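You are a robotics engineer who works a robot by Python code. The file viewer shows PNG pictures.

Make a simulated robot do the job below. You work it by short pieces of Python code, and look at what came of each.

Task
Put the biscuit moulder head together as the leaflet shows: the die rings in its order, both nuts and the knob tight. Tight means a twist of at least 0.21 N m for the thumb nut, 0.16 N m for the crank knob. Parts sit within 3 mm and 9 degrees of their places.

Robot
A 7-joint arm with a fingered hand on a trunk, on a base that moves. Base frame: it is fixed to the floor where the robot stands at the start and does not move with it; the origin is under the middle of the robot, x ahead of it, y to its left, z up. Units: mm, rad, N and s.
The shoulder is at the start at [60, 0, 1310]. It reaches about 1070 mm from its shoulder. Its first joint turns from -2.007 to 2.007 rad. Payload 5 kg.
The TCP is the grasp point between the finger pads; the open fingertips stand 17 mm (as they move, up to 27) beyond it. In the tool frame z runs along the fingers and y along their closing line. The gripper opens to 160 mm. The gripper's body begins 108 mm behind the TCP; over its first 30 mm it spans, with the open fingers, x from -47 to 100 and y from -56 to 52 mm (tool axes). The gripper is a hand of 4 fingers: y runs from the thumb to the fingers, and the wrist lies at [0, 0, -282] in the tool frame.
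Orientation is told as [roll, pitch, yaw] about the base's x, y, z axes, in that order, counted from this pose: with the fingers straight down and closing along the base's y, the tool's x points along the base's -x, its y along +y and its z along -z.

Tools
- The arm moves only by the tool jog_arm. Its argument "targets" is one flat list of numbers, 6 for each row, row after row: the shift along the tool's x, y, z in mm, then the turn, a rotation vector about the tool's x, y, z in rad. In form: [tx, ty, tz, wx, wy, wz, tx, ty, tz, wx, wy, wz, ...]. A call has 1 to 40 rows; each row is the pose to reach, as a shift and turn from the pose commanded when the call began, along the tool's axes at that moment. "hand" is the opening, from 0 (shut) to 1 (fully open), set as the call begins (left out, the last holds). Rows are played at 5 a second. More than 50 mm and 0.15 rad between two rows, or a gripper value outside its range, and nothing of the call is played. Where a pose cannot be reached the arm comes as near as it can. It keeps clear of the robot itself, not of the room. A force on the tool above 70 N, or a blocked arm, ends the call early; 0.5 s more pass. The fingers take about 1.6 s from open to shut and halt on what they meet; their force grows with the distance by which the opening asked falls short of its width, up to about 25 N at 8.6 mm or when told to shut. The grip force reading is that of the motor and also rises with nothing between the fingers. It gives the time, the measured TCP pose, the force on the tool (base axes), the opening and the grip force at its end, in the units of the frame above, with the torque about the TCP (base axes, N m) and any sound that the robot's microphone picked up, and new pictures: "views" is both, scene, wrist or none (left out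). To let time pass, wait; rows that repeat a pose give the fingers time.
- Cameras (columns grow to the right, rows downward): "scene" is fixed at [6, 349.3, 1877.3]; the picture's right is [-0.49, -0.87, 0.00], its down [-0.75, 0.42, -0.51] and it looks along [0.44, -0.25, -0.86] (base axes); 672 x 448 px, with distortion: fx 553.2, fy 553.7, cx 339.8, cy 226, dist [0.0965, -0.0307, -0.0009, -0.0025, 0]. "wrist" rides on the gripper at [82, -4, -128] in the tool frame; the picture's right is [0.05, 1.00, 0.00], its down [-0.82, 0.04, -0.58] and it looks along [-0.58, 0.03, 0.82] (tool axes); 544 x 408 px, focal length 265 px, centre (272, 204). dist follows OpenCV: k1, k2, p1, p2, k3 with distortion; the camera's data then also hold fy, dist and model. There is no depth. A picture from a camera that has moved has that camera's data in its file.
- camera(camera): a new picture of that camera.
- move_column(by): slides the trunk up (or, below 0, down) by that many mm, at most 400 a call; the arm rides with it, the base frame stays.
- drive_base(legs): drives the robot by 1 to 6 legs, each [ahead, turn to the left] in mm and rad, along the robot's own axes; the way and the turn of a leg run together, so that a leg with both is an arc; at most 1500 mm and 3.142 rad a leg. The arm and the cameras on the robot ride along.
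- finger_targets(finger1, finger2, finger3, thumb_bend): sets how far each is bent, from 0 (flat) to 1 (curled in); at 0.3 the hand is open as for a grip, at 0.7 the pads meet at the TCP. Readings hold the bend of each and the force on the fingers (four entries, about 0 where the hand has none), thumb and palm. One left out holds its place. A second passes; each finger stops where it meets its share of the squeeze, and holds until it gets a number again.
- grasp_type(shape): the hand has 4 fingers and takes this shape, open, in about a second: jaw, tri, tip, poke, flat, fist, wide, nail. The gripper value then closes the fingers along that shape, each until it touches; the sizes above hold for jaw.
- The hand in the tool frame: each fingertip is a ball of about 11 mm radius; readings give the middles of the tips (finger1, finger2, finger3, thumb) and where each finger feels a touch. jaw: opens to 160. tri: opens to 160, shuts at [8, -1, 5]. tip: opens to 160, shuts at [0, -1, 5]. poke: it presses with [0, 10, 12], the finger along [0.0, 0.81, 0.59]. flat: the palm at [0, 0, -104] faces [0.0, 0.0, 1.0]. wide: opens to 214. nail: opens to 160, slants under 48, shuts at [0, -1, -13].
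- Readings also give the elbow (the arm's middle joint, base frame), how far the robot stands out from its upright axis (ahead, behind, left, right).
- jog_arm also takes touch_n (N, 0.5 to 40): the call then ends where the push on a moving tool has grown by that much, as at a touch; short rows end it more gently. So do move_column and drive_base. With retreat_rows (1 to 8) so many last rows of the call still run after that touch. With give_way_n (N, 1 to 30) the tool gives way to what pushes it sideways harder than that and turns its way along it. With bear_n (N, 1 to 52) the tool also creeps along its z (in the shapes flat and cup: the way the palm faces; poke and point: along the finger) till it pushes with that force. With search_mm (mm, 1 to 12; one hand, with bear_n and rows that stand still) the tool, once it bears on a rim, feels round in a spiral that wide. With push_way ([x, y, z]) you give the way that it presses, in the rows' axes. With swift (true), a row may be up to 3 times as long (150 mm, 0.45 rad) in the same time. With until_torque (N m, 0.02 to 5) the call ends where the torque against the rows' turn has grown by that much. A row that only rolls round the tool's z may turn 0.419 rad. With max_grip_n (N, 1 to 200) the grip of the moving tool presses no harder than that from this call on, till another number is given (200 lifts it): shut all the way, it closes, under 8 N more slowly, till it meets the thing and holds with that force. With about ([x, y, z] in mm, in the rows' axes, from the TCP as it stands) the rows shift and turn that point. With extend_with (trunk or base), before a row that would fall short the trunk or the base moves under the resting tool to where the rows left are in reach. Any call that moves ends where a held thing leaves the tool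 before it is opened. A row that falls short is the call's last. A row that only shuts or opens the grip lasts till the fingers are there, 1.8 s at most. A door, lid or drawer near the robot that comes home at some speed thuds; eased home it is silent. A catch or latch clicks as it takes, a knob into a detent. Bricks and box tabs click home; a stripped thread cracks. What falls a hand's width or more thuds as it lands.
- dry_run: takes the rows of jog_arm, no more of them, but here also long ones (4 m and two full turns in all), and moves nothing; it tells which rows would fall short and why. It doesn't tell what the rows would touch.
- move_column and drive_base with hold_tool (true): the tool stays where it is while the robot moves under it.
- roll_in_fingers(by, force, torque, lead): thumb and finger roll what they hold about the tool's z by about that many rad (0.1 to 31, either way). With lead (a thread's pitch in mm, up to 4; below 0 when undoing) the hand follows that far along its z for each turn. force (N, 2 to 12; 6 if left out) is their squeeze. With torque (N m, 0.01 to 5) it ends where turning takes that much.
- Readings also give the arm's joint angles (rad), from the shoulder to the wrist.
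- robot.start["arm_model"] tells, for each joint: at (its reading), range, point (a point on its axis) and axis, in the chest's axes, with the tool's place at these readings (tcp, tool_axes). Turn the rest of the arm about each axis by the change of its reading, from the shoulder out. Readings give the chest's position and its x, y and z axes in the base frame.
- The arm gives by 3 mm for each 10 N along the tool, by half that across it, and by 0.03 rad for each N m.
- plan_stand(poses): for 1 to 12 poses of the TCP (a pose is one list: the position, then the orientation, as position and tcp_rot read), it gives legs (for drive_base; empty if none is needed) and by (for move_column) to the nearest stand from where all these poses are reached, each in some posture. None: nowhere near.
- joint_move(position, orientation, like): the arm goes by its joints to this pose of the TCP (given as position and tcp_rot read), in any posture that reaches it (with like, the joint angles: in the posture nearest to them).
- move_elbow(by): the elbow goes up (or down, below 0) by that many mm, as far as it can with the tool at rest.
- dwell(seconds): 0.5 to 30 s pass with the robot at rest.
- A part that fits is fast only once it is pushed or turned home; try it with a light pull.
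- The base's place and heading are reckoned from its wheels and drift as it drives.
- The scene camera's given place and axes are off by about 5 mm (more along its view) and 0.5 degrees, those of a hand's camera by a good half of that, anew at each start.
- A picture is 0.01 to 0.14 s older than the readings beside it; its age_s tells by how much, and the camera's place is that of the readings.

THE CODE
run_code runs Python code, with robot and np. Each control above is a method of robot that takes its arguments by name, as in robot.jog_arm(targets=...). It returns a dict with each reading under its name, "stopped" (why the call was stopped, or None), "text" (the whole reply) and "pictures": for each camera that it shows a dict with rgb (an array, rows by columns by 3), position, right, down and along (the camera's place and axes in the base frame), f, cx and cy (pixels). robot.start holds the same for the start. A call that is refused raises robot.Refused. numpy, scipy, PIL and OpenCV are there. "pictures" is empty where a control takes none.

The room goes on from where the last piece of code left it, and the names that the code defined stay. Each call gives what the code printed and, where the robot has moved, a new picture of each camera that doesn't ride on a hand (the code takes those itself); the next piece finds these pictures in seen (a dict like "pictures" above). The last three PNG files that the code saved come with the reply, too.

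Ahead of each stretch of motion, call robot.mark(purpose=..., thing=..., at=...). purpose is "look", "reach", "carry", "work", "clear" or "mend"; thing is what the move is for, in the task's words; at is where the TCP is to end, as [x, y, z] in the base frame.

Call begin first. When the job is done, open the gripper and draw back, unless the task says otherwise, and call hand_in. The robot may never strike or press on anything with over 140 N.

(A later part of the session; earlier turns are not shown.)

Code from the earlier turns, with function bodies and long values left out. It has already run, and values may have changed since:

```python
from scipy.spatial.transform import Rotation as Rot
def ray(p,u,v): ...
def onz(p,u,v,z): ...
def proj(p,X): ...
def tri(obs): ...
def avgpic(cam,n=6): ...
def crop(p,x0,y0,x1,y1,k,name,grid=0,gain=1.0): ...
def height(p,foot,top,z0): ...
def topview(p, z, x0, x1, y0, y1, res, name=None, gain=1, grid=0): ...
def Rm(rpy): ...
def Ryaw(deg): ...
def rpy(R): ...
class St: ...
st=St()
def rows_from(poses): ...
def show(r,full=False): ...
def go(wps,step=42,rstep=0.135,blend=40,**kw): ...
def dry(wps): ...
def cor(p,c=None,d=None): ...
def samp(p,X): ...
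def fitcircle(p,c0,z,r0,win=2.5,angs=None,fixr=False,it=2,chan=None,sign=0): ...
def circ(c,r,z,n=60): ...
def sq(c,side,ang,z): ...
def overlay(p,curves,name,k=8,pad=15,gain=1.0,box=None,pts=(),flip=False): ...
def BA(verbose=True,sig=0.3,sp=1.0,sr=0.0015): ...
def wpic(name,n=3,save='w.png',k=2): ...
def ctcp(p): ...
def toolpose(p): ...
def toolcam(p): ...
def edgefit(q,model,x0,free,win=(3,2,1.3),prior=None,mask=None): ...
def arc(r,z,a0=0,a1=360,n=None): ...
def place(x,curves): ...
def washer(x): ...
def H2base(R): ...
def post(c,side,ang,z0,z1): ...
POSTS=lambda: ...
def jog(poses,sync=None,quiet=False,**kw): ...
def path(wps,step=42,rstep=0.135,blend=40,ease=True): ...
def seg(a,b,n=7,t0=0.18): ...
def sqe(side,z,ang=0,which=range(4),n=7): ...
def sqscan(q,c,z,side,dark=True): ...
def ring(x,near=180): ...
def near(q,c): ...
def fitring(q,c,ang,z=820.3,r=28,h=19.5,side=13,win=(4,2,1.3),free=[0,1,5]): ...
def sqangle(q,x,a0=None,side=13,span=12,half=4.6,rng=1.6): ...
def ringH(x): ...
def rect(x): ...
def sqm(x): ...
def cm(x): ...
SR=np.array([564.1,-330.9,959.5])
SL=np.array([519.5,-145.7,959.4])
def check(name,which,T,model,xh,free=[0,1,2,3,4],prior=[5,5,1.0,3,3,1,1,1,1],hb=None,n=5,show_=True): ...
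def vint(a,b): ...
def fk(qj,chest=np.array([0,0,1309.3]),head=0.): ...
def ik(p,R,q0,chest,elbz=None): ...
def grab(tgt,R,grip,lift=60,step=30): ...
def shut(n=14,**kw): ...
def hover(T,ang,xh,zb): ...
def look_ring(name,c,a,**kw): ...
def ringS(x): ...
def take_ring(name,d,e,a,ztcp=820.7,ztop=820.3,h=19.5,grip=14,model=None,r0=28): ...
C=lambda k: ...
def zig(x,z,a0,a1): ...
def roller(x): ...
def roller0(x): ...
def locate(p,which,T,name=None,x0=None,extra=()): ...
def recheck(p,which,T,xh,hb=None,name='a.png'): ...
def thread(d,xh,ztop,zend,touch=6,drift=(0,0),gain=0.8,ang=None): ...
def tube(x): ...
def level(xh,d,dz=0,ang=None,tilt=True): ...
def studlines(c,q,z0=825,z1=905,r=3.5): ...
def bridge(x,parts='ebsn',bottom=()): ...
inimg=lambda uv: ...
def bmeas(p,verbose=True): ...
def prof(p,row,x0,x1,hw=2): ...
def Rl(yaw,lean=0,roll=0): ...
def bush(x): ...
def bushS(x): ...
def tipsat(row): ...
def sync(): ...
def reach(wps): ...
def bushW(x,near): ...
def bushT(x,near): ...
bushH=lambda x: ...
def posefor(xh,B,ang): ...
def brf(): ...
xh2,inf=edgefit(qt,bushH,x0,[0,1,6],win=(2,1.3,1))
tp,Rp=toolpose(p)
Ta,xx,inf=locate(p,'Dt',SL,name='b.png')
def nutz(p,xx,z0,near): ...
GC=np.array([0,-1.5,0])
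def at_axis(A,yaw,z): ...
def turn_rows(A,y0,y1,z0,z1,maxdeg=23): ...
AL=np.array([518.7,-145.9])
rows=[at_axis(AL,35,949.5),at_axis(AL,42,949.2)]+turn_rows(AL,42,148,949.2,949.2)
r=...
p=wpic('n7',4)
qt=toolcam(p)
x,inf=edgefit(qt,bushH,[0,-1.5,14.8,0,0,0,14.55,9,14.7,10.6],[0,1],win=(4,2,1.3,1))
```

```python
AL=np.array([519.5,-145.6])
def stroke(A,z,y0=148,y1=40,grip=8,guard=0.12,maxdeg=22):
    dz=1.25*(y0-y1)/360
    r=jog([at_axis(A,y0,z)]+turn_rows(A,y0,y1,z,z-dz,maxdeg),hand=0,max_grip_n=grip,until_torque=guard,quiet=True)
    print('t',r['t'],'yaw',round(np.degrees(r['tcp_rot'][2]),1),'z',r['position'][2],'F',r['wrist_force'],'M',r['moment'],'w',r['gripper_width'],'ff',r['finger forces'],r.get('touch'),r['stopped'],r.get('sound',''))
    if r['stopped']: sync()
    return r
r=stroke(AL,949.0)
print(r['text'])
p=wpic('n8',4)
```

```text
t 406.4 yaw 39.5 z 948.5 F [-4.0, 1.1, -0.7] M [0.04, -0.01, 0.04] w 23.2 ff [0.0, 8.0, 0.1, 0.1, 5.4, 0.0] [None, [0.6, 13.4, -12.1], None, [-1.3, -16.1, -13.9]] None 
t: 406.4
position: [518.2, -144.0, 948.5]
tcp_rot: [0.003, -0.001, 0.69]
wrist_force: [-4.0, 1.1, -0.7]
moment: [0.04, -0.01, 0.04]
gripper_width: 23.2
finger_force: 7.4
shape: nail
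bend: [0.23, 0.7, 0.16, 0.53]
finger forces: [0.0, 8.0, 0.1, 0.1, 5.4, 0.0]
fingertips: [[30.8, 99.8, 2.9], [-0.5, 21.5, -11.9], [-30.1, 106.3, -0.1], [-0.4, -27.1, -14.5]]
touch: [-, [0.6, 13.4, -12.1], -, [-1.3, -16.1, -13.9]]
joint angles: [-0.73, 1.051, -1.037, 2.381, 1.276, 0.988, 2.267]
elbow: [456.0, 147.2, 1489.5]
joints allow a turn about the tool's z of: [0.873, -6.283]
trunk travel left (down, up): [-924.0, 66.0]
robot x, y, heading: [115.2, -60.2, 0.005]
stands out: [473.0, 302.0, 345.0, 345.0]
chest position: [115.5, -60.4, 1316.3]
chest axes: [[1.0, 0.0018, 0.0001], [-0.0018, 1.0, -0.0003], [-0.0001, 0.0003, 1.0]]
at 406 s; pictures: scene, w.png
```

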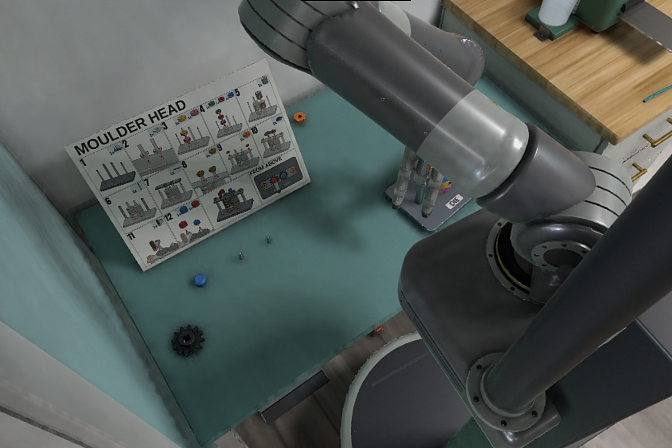

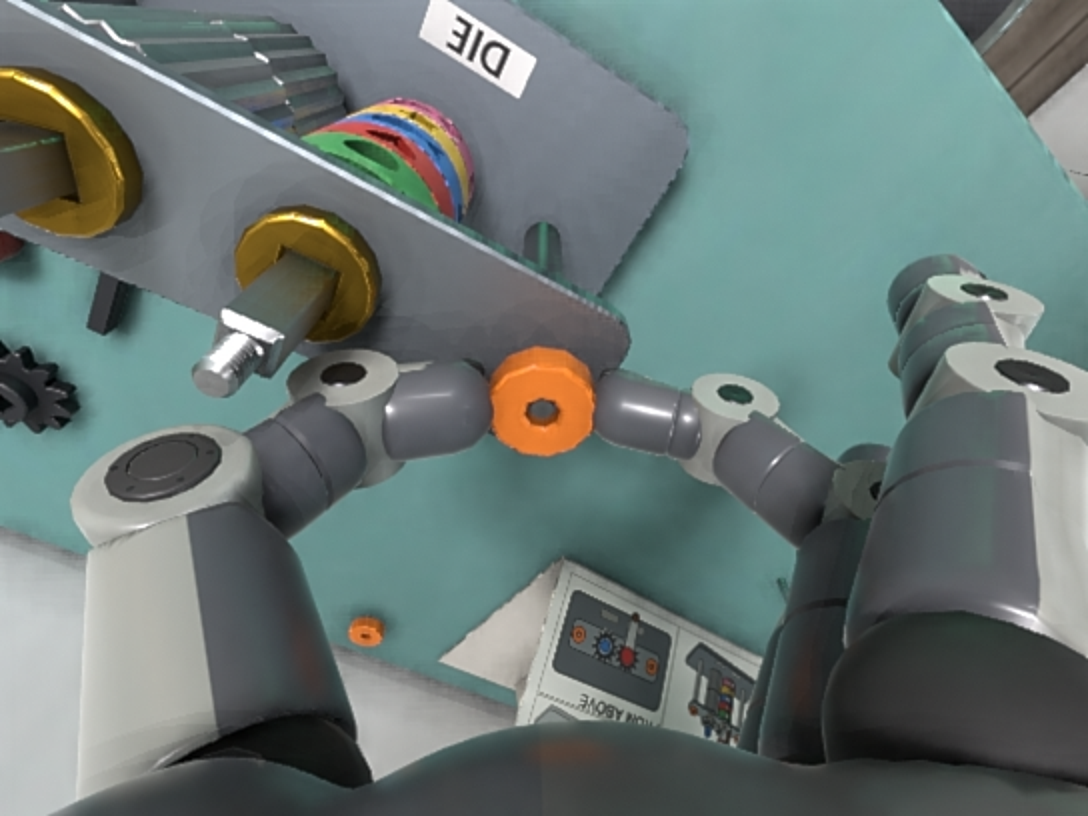

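```python
AL=np.array([519.1,-145.5]);zn=948.6
def back(A,z,y1=148):
    y0=np.degrees(rpy(st.R)[2])
    return jog([(st.p,st.R)]+turn_rows(A,y0,y1,st.p[2],z,23),hand=0.23,quiet=True)
for k in range(7):
    rb=back(AL,zn)
    if rb['stopped'] or max(rb['finger forces'])>1: show(rb);break
    r=stroke(AL,zn);zn-=0.375
    if r['stopped']: break
p=wpic('n9',4,save=None);qt=toolcam(p)
x,inf=edgefit(qt,bushH,[0,-1.5,14.8,0,0,0,14.55,9,14.7,10.6],[1,2],win=(4,2,1.3,1));print(x.round(2),inf,zn)
crop(p,230,160,315,240,10,'a.png',0,1.1)
```

```text
t 411.4 yaw 39.7 z 948.7 F [0.7, 2.5, -0.6] M [-0.02, 0.02, 0.04] w 23.3 ff [0.1, 8.2, 0.0, 0.1, 6.5, 0.1] [None, [-1.1, 12.6, -12.2], None, [2.1, -17.3, -14.4]] None 
t 416.0 yaw 39.5 z 947.9 F [-0.4, 1.4, -0.4] M [-0.02, 0.0, 0.04] w 23.9 ff [0.0, 7.6, 0.1, 0.0, 6.0, 0.1] [None, [0.3, 13.0, -12.5], None, [0.4, -15.8, -14.3]] None 
t 421.0 yaw 39.7 z 947.7 F [0.5, -0.1, 0.2] M [0.0, 0.05, 0.03] w 24.5 ff [0.0, 6.9, 0.0, 0.1, 6.1, 0.0] [None, [0.2, 12.4, -12.7], None, [-1.0, -16.9, -14.4]] None 
t 425.6 yaw 39.8 z 947.1 F [-3.2, 1.1, 0.0] M [-0.01, 0.01, 0.03] w 23.9 ff [0.1, 8.6, 0.0, 0.0, 5.7, 0.1] [None, [-0.4, 13.7, -12.3], None, [0.7, -16.1, -13.7]] None 
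t 430.6 yaw 39.8 z 947.0 F [-2.4, 0.0, -0.5] M [0.0, -0.05, 0.01] w 23.7 ff [0.1, 7.8, 0.1, 0.0, 5.5, 0.0] [None, [1.5, 13.6, -11.7], None, [0.0, -16.0, -14.1]] None 
t 435.5 yaw 39.8 z 945.6 F [-2.8, 2.9, 0.9] M [0.0, -0.02, 0.01] w 23.8 ff [0.1, 8.6, 0.1, 0.1, 5.6, 0.0] [None, [-0.7, 12.9, -11.8], None, [1.4, -16.1, -13.6]] None 
t 440.5 yaw 39.5 z 945.4 F [-2.8, 2.0, -0.1] M [0.02, -0.03, 0.0] w 24.2 ff [0.0, 7.8, 0.0, 0.0, 5.0, 0.0] [None, [1.2, 12.8, -11.3], None, [-1.2, -16.0, -14.3]] None 
[ 0.   -1.9  15.31  0.    0.    0.   14.55  9.   14.7  10.6 ] {'n': 83, 'N': 83, 'good': 0.84, 'rms': 0.39} 945.975
at 440 s; pictures: scene, a.png
```

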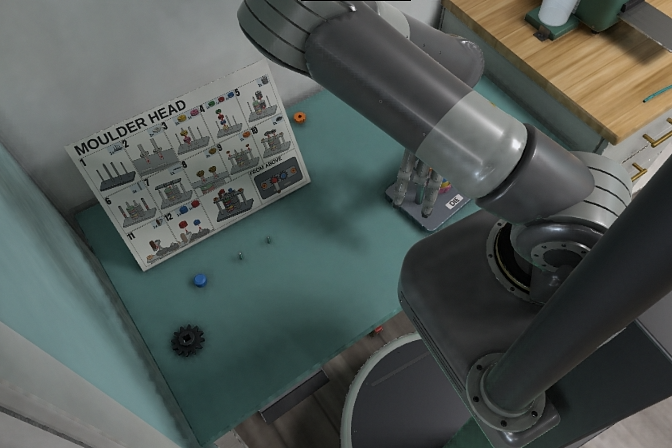

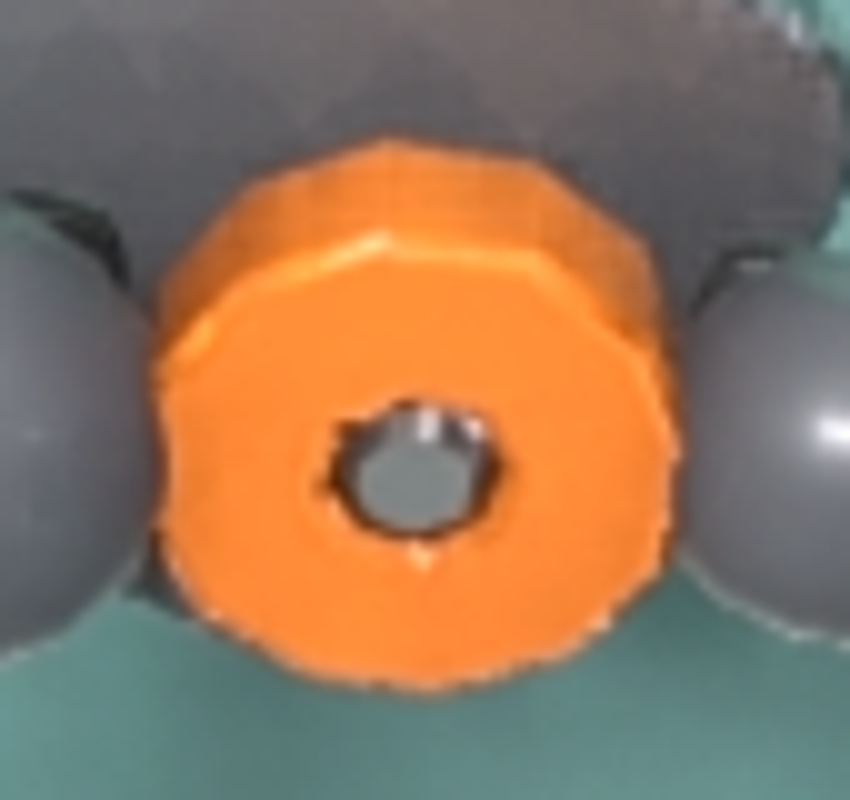

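```python
AL=np.array([518.8,-145.3])
for k in range(9):
    rb=back(AL,zn)
    if rb['stopped'] or max(rb['finger forces'])>1: show(rb);break
    r=stroke(AL,zn);zn=max(zn-0.375,943.2)
    if r['stopped'] or abs(r['moment'][2])>0.09: break
p=wpic('n10',4,save=None);qt=toolcam(p)
x,inf=edgefit(qt,bushH,[0,-1.5,14.8,0,0,0,14.55,9,14.7,10.6],[1,2],win=(4,2,1.3,1));print(x.round(2),inf,zn)
crop(p,230,160,315,240,10,'a.png',0,1.1)
```

```text
t 445.7 yaw 39.7 z 943.9 F [-2.1, 0.4, -1.0] M [0.0, -0.03, 0.02] w 23.9 ff [0.0, 7.7, 0.1, 0.0, 5.3, 0.0] [None, [-0.5, 12.9, -12.2], None, [1.3, -16.0, -14.1]] None 
t 450.6 yaw 39.9 z 943.9 F [-2.3, 2.2, -0.2] M [0.02, 0.0, 0.01] w 24.4 ff [0.0, 7.6, 0.0, 0.1, 5.2, 0.0] [None, [0.9, 13.0, -12.1], None, [-1.9, -15.9, -14.1]] None 
t 455.6 yaw 39.7 z 944.9 F [-1.5, 0.7, -0.3] M [0.01, -0.03, 0.0] w 23.1 ff [0.0, 8.2, 0.0, 0.0, 5.3, 0.1] [None, [0.1, 13.6, -12.3], None, [1.2, -16.5, -13.5]] None 
t 460.2 yaw 39.9 z 944.7 F [-1.6, 0.8, -0.4] M [-0.01, -0.02, 0.07] w 22.0 ff [0.1, 7.2, 0.1, 0.0, 4.8, 0.0] [None, [-0.5, 13.1, -11.8], None, [0.0, -15.1, -14.0]] None 
t 465.0 yaw 40.0 z 942.8 F [-0.3, 0.6, 2.6] M [-0.04, 0.0, 0.09] w 22.7 ff [0.1, 7.9, 0.0, 0.1, 8.6, 0.0] [None, [0.6, 13.1, -12.5], None, [0.6, -17.0, -11.9]] None 
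t 467.5 pos [519.5, -146.8, 944.3] rpy(deg) [  0.1   0.  148.2] F [0.7, 0.5, 1.7] M [-0.05, 0.02, 0.01] w 36.7 gf 0.0 stop None
   touch: [-, [-1.0, 22.3, -1.5], -, -] | joints allow a turn about the tool's z of: [2.793, -5.76]
[ 0.   -1.43 14.42  0.    0.    0.   14.55  9.   14.7  10.6 ] {'n': 83, 'N': 83, 'good': 0.77, 'rms': 0.43} 944.1
at 467 s; pictures: scene, a.png
```

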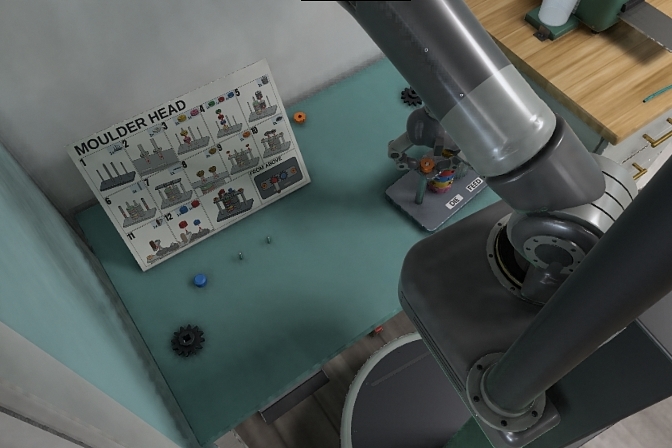

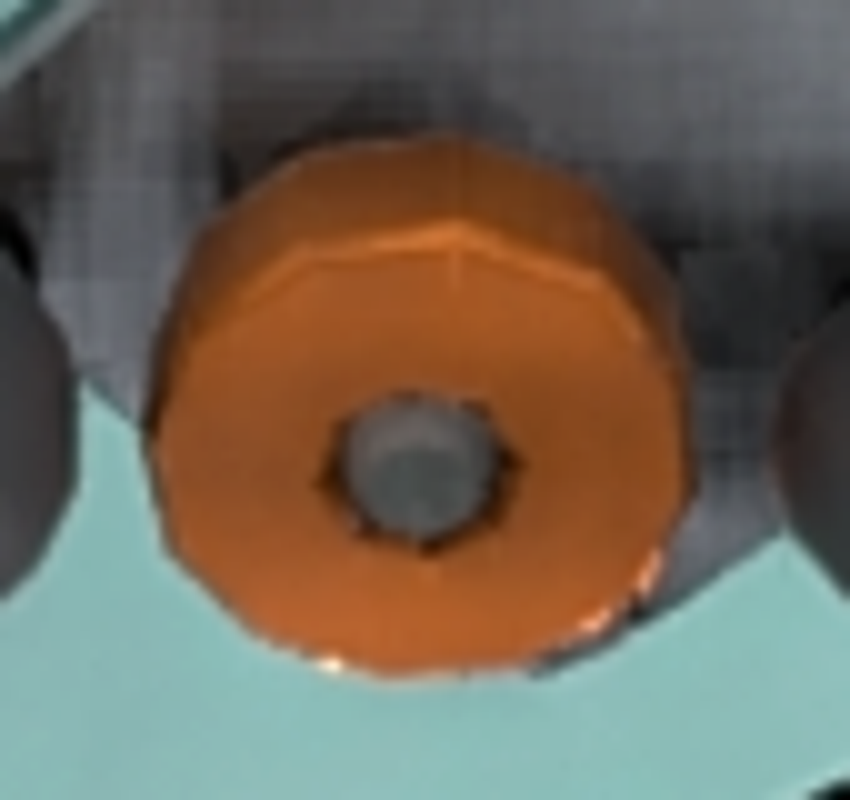

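```python
zn=945.4
r=stroke(AL,zn,grip=16,guard=0.2,maxdeg=11)
print(r['text'])
p=wpic('n11',4,save=None)
crop(p,230,160,315,240,10,'a.png',0,1.1)
```

```text
t 471.0 yaw 44.8 z 945.5 F [0.4, -1.1, -0.4] M [0.03, 0.04, 0.19] w 23.1 ff [0.0, 13.7, 0.0, 0.0, 13.9, 0.1] [None, [0.2, 12.9, -13.2], None, [0.9, -15.7, -14.1]] stopped in row 11: the torque grew by the amount asked; the commanded pose is now the measured one 
sync: dp [0.35 0.01 0.36] rpy [ 0.14 -0.01 44.68] was [ 0.    0.   44.86]
t: 471.0
position: [518.7, -143.9, 945.5]
tcp_rot: [0.002, 0.0, 0.782]
wrist_force: [0.4, -1.1, -0.4]
moment: [0.03, 0.04, 0.19]
gripper_width: 23.1
finger_force: 16.0
shape: nail
bend: [0.28, 0.71, 0.24, 0.53]
finger forces: [0.0, 13.7, 0.0, 0.0, 13.9, 0.1]
fingertips: [[30.3, 93.6, 3.7], [-0.2, 22.1, -13.2], [-29.9, 98.4, 4.6], [0.4, -26.5, -13.6]]
touch: [-, [0.2, 12.9, -13.2], -, [0.9, -15.7, -14.1]]
joint angles: [-0.733, 1.065, -1.038, 2.377, 1.281, 1.0, 2.171]
elbow: [454.7, 148.3, 1485.1]
joints allow a turn about the tool's z of: [0.873, -6.283]
trunk travel left (down, up): [-924.0, 66.0]
robot x, y, heading: [115.2, -60.2, 0.005]
stands out: [478.0, 302.0, 345.0, 345.0]
chest position: [116.8, -60.1, 1314.7]
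chest axes: [[1.0, 0.0016, 0.0], [-0.0016, 1.0, -0.0001], [0.0, 0.0001, 1.0]]
stopped in row 11: the torque grew by the amount asked; the commanded pose is now the measured one
at 471 s; pictures: scene, a.png
```

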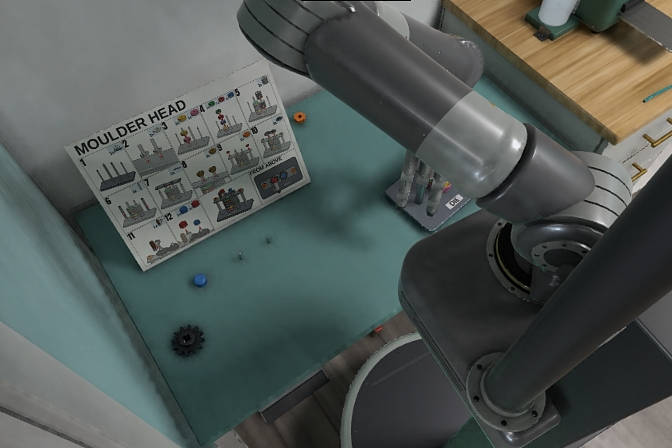

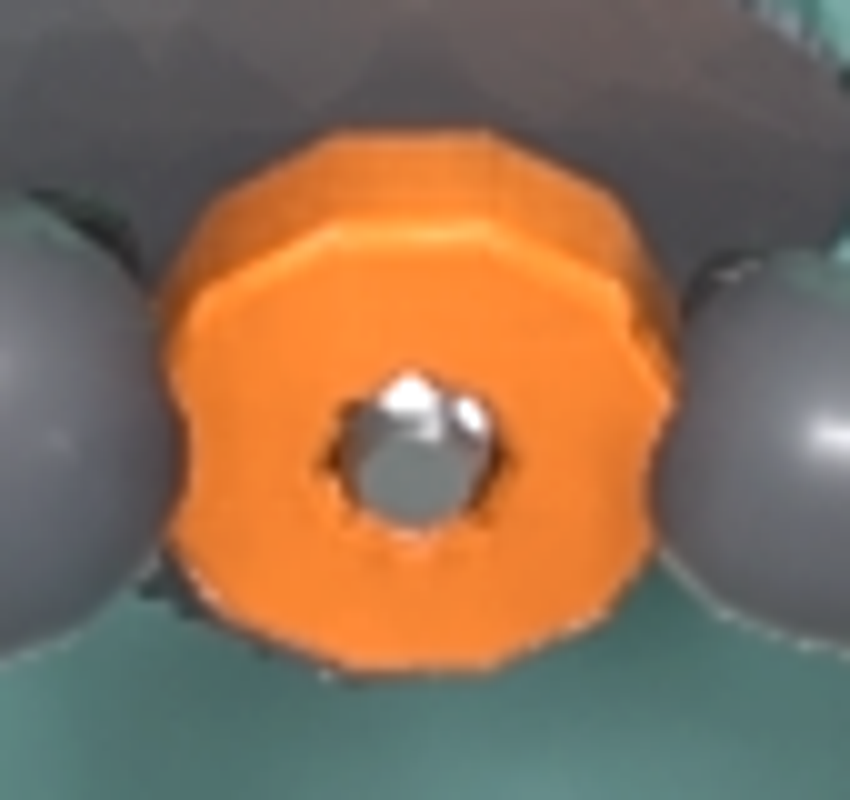

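```python
zn=945.0
rb=back(AL,zn,138)
r=stroke(AL,zn,y0=138,grip=22,guard=0.29,maxdeg=7)
print(r['text'])
p=wpic('n12',4,save=None)
crop(p,230,160,315,240,10,'a.png',0,1.1)
```

```text
t 476.5 yaw 98.9 z 945.3 F [-0.1, -0.7, 0.7] M [0.05, 0.03, 0.19] w 22.4 ff [0.0, 20.6, 0.0, 0.0, 20.0, 0.0] [None, [-1.4, 12.5, -12.8], None, [-0.7, -16.2, -13.7]] stopped in row 8: the torque grew by the amount asked; the commanded pose is now the measured one 
sync: dp [ 0.18  0.33 -0.31] rpy [ 0.07 -0.08 98.46] was [ 0.    0.   98.98]
t: 476.5
position: [517.8, -146.2, 945.3]
tcp_rot: [0.001, -0.001, 1.726]
wrist_force: [-0.1, -0.7, 0.7]
moment: [0.05, 0.03, 0.19]
gripper_width: 22.4
finger_force: 22.1
shape: nail
bend: [0.27, 0.71, 0.27, 0.53]
finger forces: [0.0, 20.6, 0.0, 0.0, 20.0, 0.0]
fingertips: [[30.1, 93.4, 4.1], [0.0, 19.6, -12.8], [-30.0, 94.6, 3.7], [0.6, -25.9, -14.1]]
touch: [-, [-1.4, 12.5, -12.8], -, [-0.7, -16.2, -13.7]]
joint angles: [-0.654, 0.97, -0.953, 2.377, 1.272, 0.862, 1.271]
elbow: [457.8, 118.6, 1516.7]
joints allow a turn about the tool's z of: [1.92, -6.283]
trunk travel left (down, up): [-924.0, 66.0]
robot x, y, heading: [115.2, -60.2, 0.005]
stands out: [495.0, 302.0, 345.0, 345.0]
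chest position: [116.8, -59.9, 1314.6]
chest axes: [[1.0, 0.0016, -0.0001], [-0.0016, 1.0, -0.0002], [0.0001, 0.0002, 1.0]]
stopped in row 8: the torque grew by the amount asked; the commanded pose is now the measured one
at 476 s; pictures: scene, a.png
```

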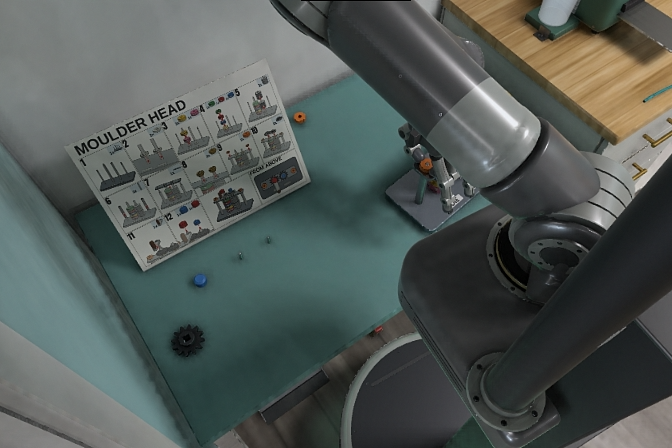

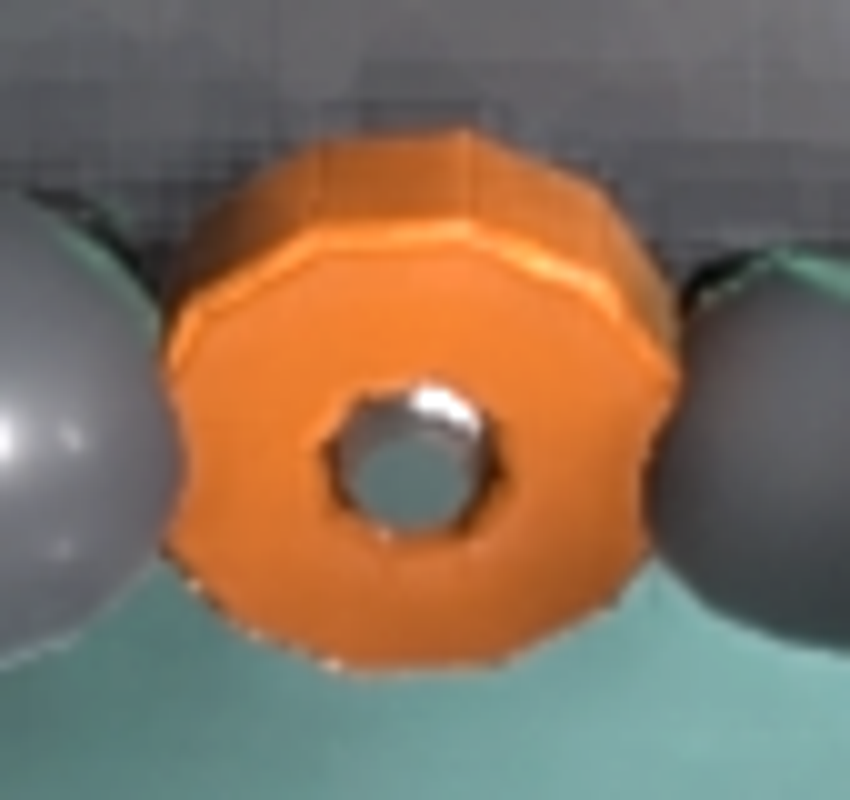

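```python
y0=np.degrees(rpy(st.R)[2])
r=jog(turn_rows(AL,y0,y0-10,945.0,945.0,2.5),until_torque=0.2,quiet=False)
if r['stopped']: sync()
c=robot.camera(camera='wrist');print([k for k in c.keys()])
p=wpic('n13',4,save=None)
crop(p,230,160,315,240,10,'a.png',0,1.1)
```

```text
t 477.6 pos [517.8, -146.3, 945.4] rpy(deg) [ 0.2 -0.1 95.3] F [-0.4, -0.9, 0.5] M [-0.04, 0.01, 0.36] w 22.4 gf 22.1 stop stopped in row 4: the torque grew by the amount asked; the commanded pose is now the measured one
   touch: [-, [-1.0, 13.3, -12.5], -, [1.7, -16.0, -14.3]] | joints allow a turn about the tool's z of: [1.745, -6.283] | stopped in row 4: the torque grew by the amount asked; the commanded pose is now the measured one
sync: dp [ 0.52  0.21 -0.59] rpy [ 0.18  0.   94.65] was [ 0.    0.   95.27]
['stopped', 'text', 'taken', 'pictures']
at 478 s; pictures: scene, a.png
```

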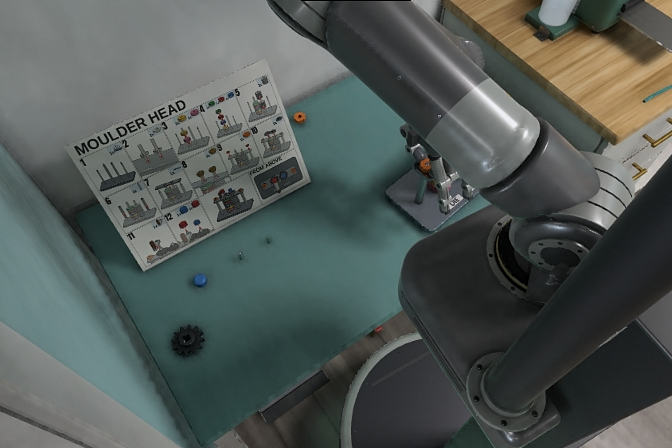

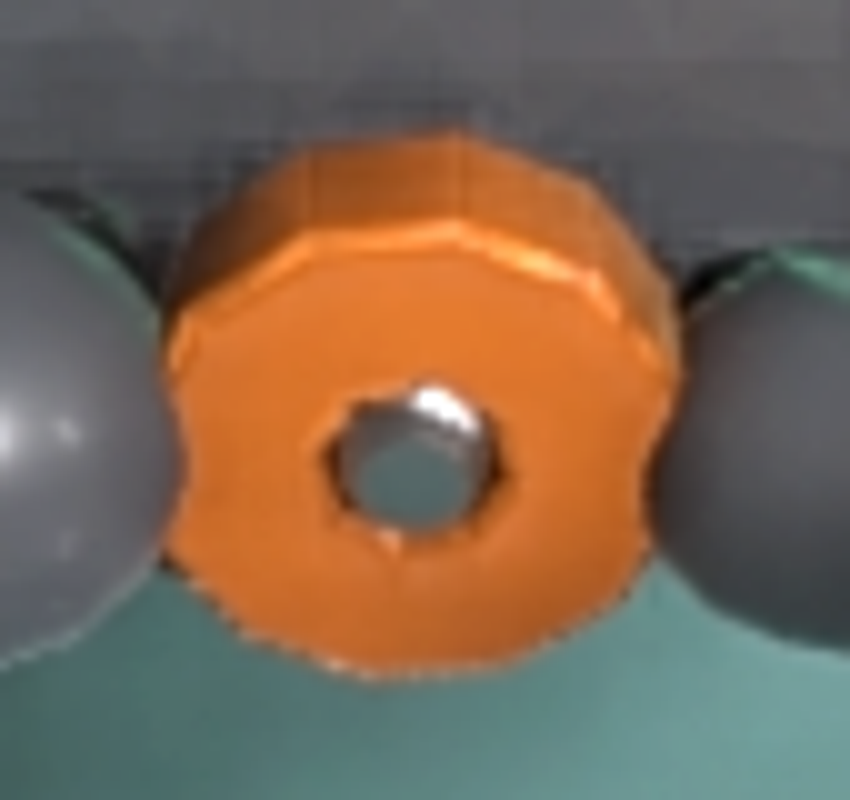

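```python
HP=np.array([[sx*30,y,z,r_] for sx in(1,-1) for y,z,r_ in((125,15,11),(113,35,12),(98,56,13),(78,80,13),(55,105,14))]+[[sx*38,sy*44,z,12] for sx in(1,-1) for sy in(1,-1) for z in(120,165)]+[[-90,0,135,28],[0,-70,60,19],[0,-56,22,15],[0,0,282,65],[0,0,220,50]],float)
def clear(poses):
    out=[1e9,1e9]
    e0,e1=np.array([699,39,803.]),np.array([855,52,1055.]);u=np.array([669-699,456-39,0.]);u/=np.linalg.norm(u);v=(e1-e0);Lv=np.linalg.norm(v);v/=Lv
    for p_,R_ in poses:
        W=p_+HP[:,:3]@H2base(R_).T
        D=W-e0;a=np.clip(D@u,0,418);b=np.clip(D@v,0,Lv)
        dl=np.linalg.norm(D-a[:,None]*u-b[:,None]*v,axis=1)-HP[:,3]
        dw=(np.array([931,-25.])-W[:,:2])@np.array([0.993,0.117])-HP[:,3]
        out=[min(out[0],dl.min()),min(out[1],dw.min())]
    return np.round(out,1)
cN=np.array([881,-26,813.0])
for yaw,lean in((34,18),(38,18),(42,18),(38,22)):
    RN=Rl(yaw,lean,5);g=cN-H2base(RN)@np.array([0,-1.5,12.5])
    look=g+[-14,-14,32]
    wps=[(np.array([519,-144,975.]),Ryaw(95)),(np.array([640,-110,970.]),Rl(75,8,2)),(np.array([800,-100,885.]),Rl(yaw+6,lean,5)),(look,RN),(g,RN)]
    print(yaw,lean,g.round(1),clear(path(wps)),clear([(g,RN)]),reach(wps))
```

```text
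34 18 [882.7 -21.7 801.3] [1.8 9. ] [40.7  9. ] every row is in reach
38 18 [882.4 -21.6 801.3] [3.6 4.1] [40.   4.1] every row is in reach
42 18 [882.1 -21.5 801.3] [ 9.5 -0.6] [39.1 -0.6] every row is in reach
38 22 [883.  -21.1 801.6] [5.1 6.4] [40.5  6.4] every row is in reach
at 478 s; pictures: scene
```

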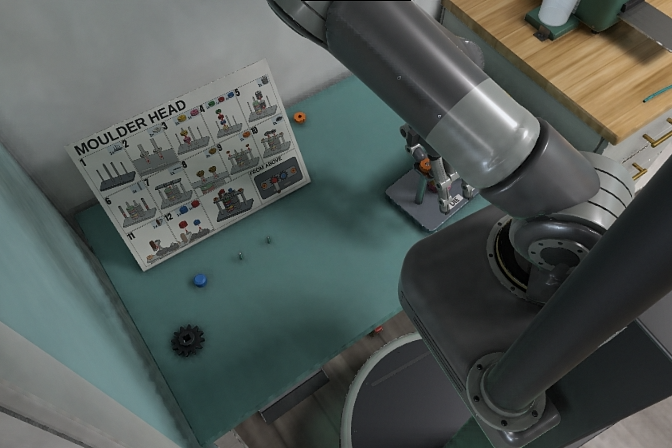

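```python
RN=Rl(35,18,5);g=cN-H2base(RN)@np.array([0,-1.5,12.5]);look=g+[-12,-12,32]
wps=[(np.array([519,-144,980.]),Ryaw(95)),(np.array([640,-130,965.]),Rl(75,8,2)),(np.array([825,-130,875.]),Rl(41,18,5)),(look,RN)]
print(clear(path(wps)),reach(wps))
assert clear(path(wps))[0]>20
robot.mark(purpose='clear',thing='thumb nut',at=[519,-144,980])
r=jog([(st.p,st.R)],hand=0.25)
robot.mark(purpose='reach',thing='thumb nut',at=g.round(0).tolist())
r=go(wps)
p=wpic('o1',5);print(r['fingertips'],r['joint angles'])
```

```text
[18.2 21.1] every row is in reach
Traceback (most recent call last):
  File "code167", line 4, in <module>
    assert clear(path(wps))[0]>20
           ^^^^^^^^^^^^^^^^^^^^^^
AssertionError
at 478 s; pictures: scene
```

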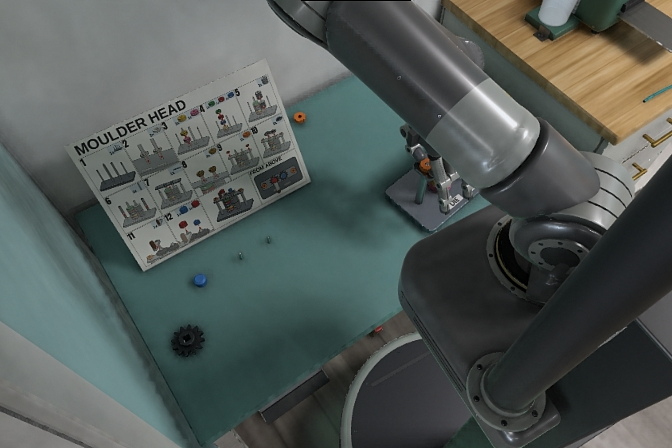

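```python
look=g+[-7,-16,28]
wps=[(np.array([519,-144,980.]),Ryaw(95)),(np.array([640,-130,965.]),Rl(75,8,2)),(np.array([835,-135,870.]),Rl(40,18,5)),(look,RN)]
print(clear(path(wps)),reach(wps))
assert clear(path(wps))[0]>18
robot.mark(purpose='clear',thing='thumb nut',at=[519,-144,980])
r=jog([(st.p,st.R)],hand=0.25)
robot.mark(purpose='reach',thing='thumb nut',at=g.round(0).tolist())
r=go(wps)
p=wpic('o1',5);print(r['fingertips'],r['joint angles'])
```

```text
[26.7 16.6] every row is in reach
t 479.3 pos [517.9, -146.1, 945.3] rpy(deg) [ 0.2  0.  94.6] F [-0.3, 0.1, 0.7] M [-0.01, 0.01, 0.0] w 40.2 gf 0.1 stop None
   mean force: [-0.27, -0.2, 0.26] | joints allow a turn about the tool's z of: [1.745, -6.283]
t 482.9 pos [875.0, -38.0, 829.5] rpy(deg) [  5.  -18.   34.7] F [0.1, 0.2, 0.3] M [0.01, -0.02, 0.03] w 40.2 gf 0.1 stop None
   joints allow a turn about the tool's z of: [0.175, -6.283]
[[30.2, 122.3, -13.5], [-0.6, 30.8, -11.8], [-29.8, 123.7, -15.3], [-0.6, -32.8, -14.1]] [-0.435, 1.52, -0.911, 1.243, 1.333, 1.189, 2.855]
at 483 s; pictures: scene, w.png
```

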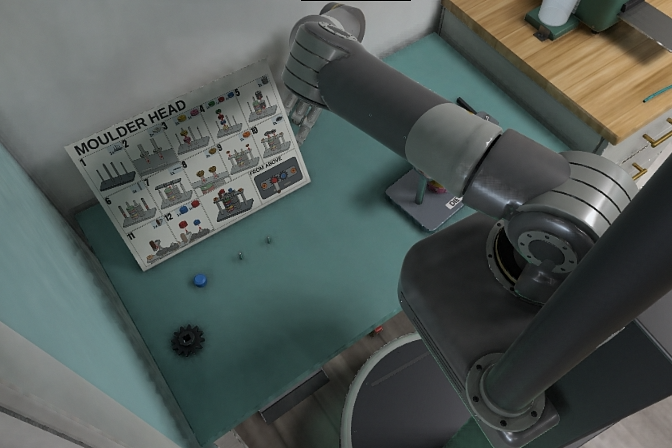

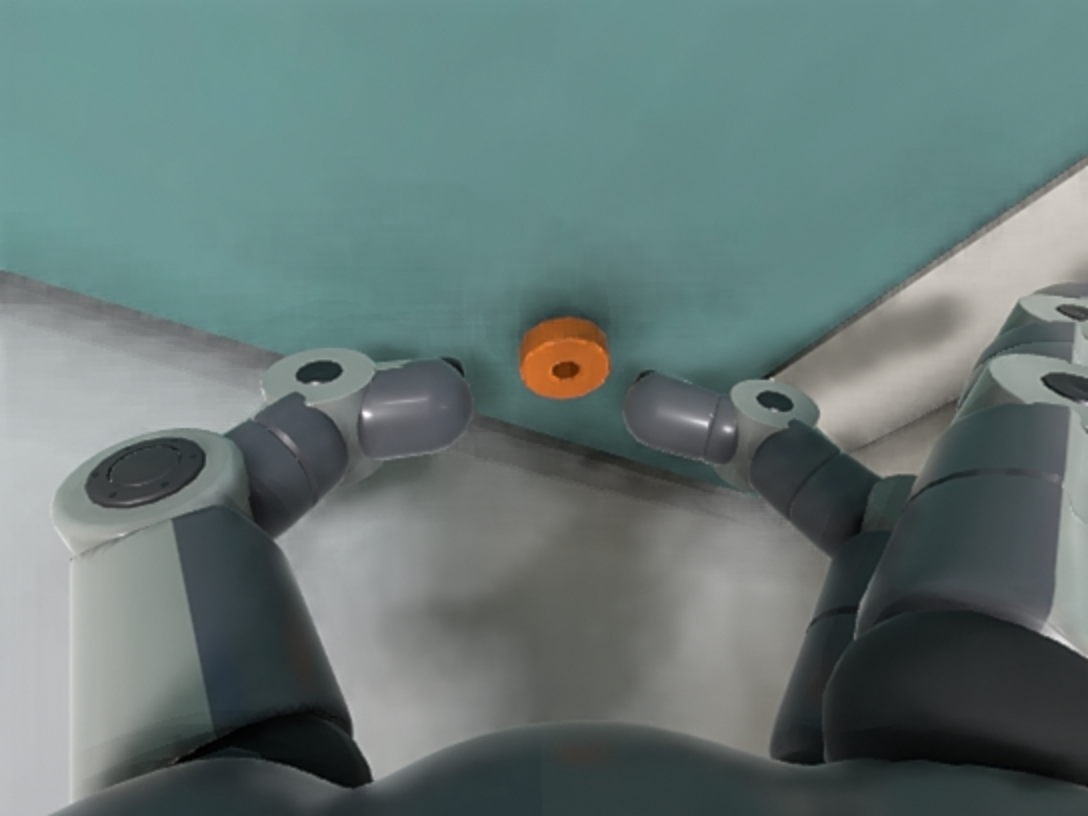

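```python
q=cor(p);tp,Rp=toolpose(p);print(tp-st.p)
c0=onz(q,283,184,814.3);print(c0)
xp,inf=edgefit(q,lambda x:bushT(x,218),[*c0,0,0,0,14.65,9,14.3,10.6],[0,1],win=(3,2,1.3));print(xp.round(2),inf)
overlay(q,bushT(xp,218),'b.png',k=10)
assert inf['good']>0.7
t=np.r_[xp[:2],813.3]-H2base(st.R)@np.array([0,-1.5,12.5])-np.r_[(tp-st.p)[:2],0];print(t,clear([(t,st.R)]))
r=go([(t+[-1.5,-1.5,15],st.R),(t,st.R)],step=14,touch_n=4)
if r['stopped']: sync()
else: r=shut(4.5)
p=wpic('o2',5);qt=toolcam(p);tp,Rp=toolpose(p);Hb=H2base(Rp)
c=Hb.T@(xp[:3]-tp);e=Rot.from_matrix(Hb.T@Rot.from_euler('z',35,degrees=True).as_matrix()).as_euler('zxy',degrees=True);print(c,e)
xh,inf=edgefit(qt,bushH,[*c,e[1],e[2],e[0],14.6,9,14.7,10.6],[0,1,2],prior=[5,5,0.3]+[1]*7,win=(3,2,1.3));print(xh.round(2),inf)
overlay(qt,bushH(xh),'a.png',k=10,pad=20)
```

```text
[-0.65912445 -1.44294139 -0.72656309]
[878.05139216 -28.00111941 814.3       ]
[879.77 -26.92 814.3    0.     0.     0.    14.65   9.    14.3   10.6 ] {'n': 95, 'N': 95, 'good': 0.91, 'rms': 0.39}
[882.06544561 -21.18057241 801.58136682] [39.6  8.2]
t 484.8 pos [882.1, -20.8, 801.7] rpy(deg) [  5.1 -18.1  34.8] F [-0.4, -0.4, 3.0] M [-0.04, -0.04, 0.01] w 40.2 gf 0.1 stop None
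   touch: [-, -, -, [7.9, -34.5, -3.3]] | joints allow a turn about the tool's z of: [0.0, -6.283]
t 486.3 pos [881.2, -20.0, 803.3] rpy(deg) [  5.4 -18.1  34.7] F [0.1, -0.7, 2.2] M [0.14, 0.23, -0.02] w 25.7 gf 4.7 stop None
   mean force: [0.08, -0.13, 2.39] | touch: [[32.9, 116.9, -0.1], [-2.1, 13.2, -11.0], -, [-0.2, -17.6, -11.3]] | joints allow a turn about the tool's z of: [0.0, -6.283]
[[30.4, 117.2, -9.5], [-0.5, 22.3, -12.2], [-29.8, 112.9, -4.6], [-0.1, -26.9, -14.0]] [2.1, 3.0, 0.0, 0.0, 3.4, 0.0]
[-0.4053896  -1.51002355 14.52436042] [-1.28073045 -5.1260345  18.03586136]
[ 0.69 -1.46 12.87 -5.13 18.04 -1.28 14.6   9.   14.7  10.6 ] {'n': 83, 'N': 83, 'good': 0.81, 'rms': 0.48}
at 486 s; pictures: scene, b.png, w.png, a.png
```

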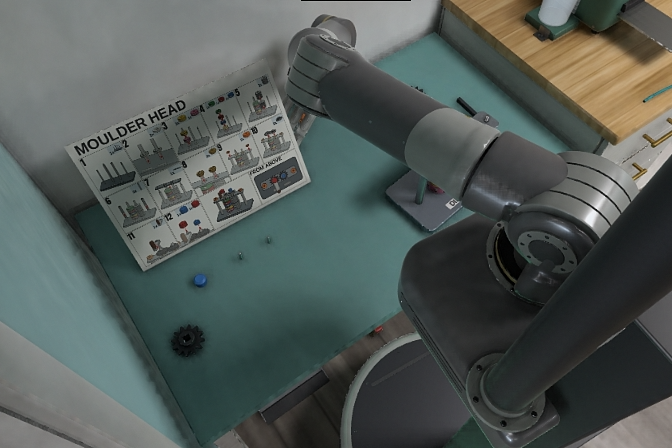

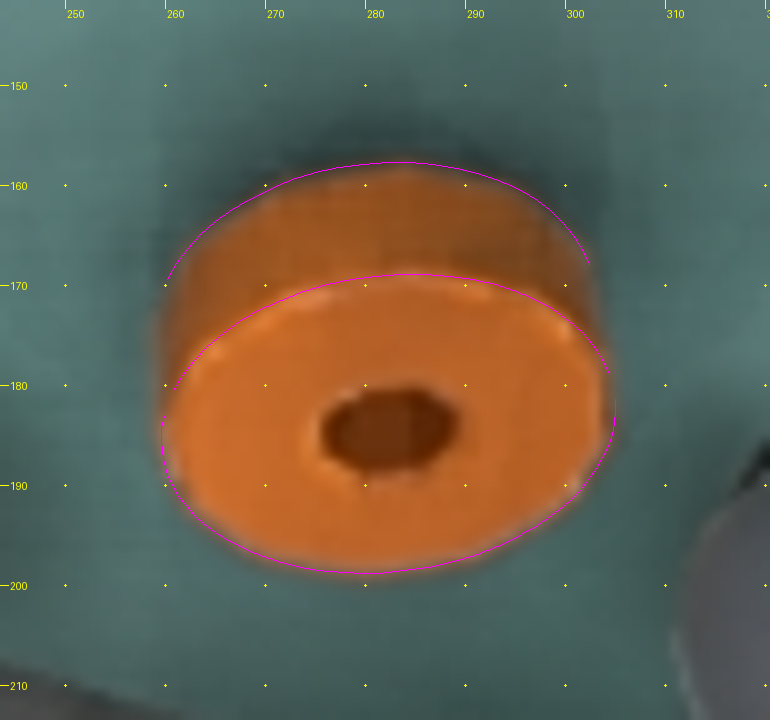

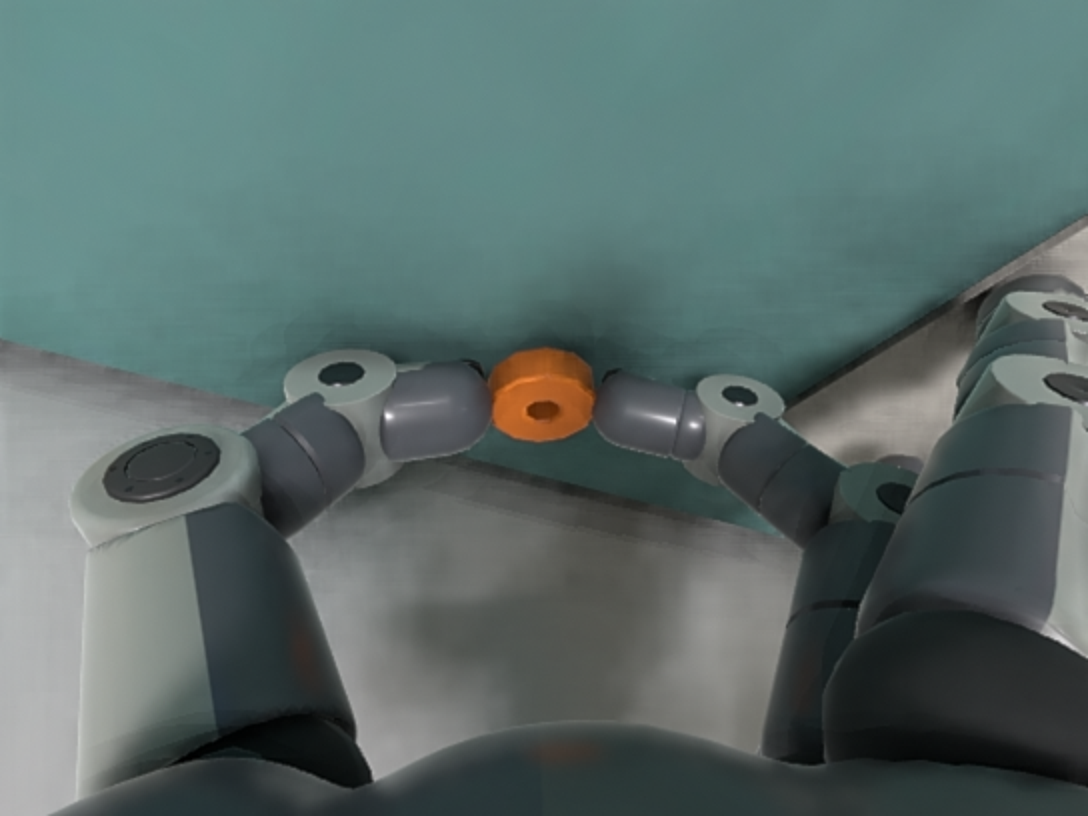

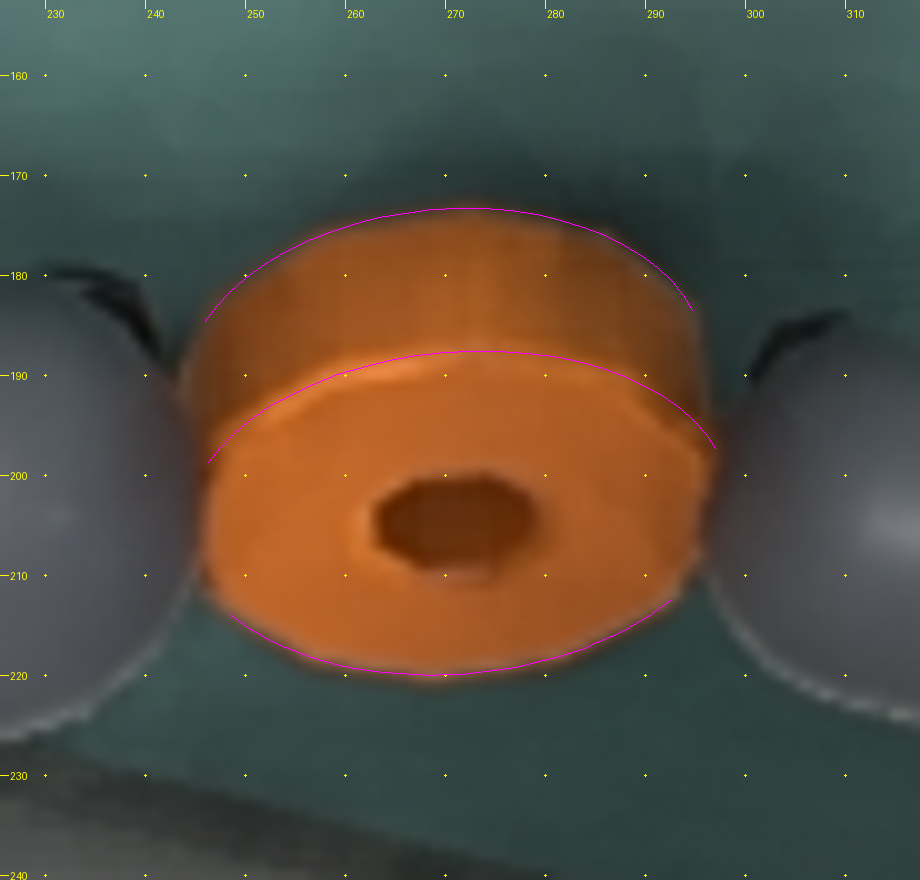

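```python
tgt,R=posefor(xh,np.r_[SR[:2],971],125);print(tgt,np.degrees(rpy(R)))
robot.mark(purpose='carry',thing='thumb nut',at=[564,-331,952])
t=st.p.copy()
r=jog([(t+[-0.2*z,-0.3*z,z],st.R) for z in (1.5,4,8,13)])
if not r['stopped']:
    wps=[(np.array([845,-130,868.]),Rl(40,18,5)),(np.array([740,-270,985.]),Rl(80,18,5)),(np.r_[tgt[:2]+[25,-5],992],Rl(118,18,5)),(tgt,R)]
    print(clear(path(wps,36)),reach(wps))
    r=go(wps,step=36,max_grip_n=6)
sync()
p=wpic('o3',5);qt=toolcam(p)
x,inf=edgefit(qt,bushH,xh,[0,1,2,3,4],prior=[5,5,0.3,1,4]+[1]*5,win=(3,2,1.3,1));print(x.round(2),inf)
```

```text
[ 560.05932875 -329.73356258  973.43017646] [  5.38940727 -17.96126306 124.61432882]
t 487.6 pos [879.6, -25.6, 814.4] rpy(deg) [  5.2 -18.   34.6] F [0.1, -0.2, -0.4] M [-0.01, -0.01, -0.03] w 24.7 gf 2.9 stop None
   touch: [-, [-2.2, 13.6, -10.1], -, [-0.2, -15.6, -12.9]] | joints allow a turn about the tool's z of: [0.0, -6.283]
[30.3 17.1] every row is in reach
t 491.5 pos [559.2, -329.4, 974.0] rpy(deg) [  5.4 -17.8 124.8] F [0.4, 0.3, -0.4] M [0.0, 0.03, -0.02] w 24.6 gf 3.4 stop None
   touch: [-, [-1.1, 14.2, -10.3], -, [-1.0, -15.1, -13.3]] | joints allow a turn about the tool's z of: [3.142, -5.061]
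sync: dp [-0.02  0.07  0.24] rpy [  5.39 -17.96 124.62] was [  5.39 -17.96 124.61]
[ 1.98 -0.98 10.   -5.29 17.34 -1.28 14.6   9.   14.7  10.6 ] {'n': 82, 'N': 83, 'good': 0.85, 'rms': 0.38}
at 492 s; pictures: scene, w.png
```

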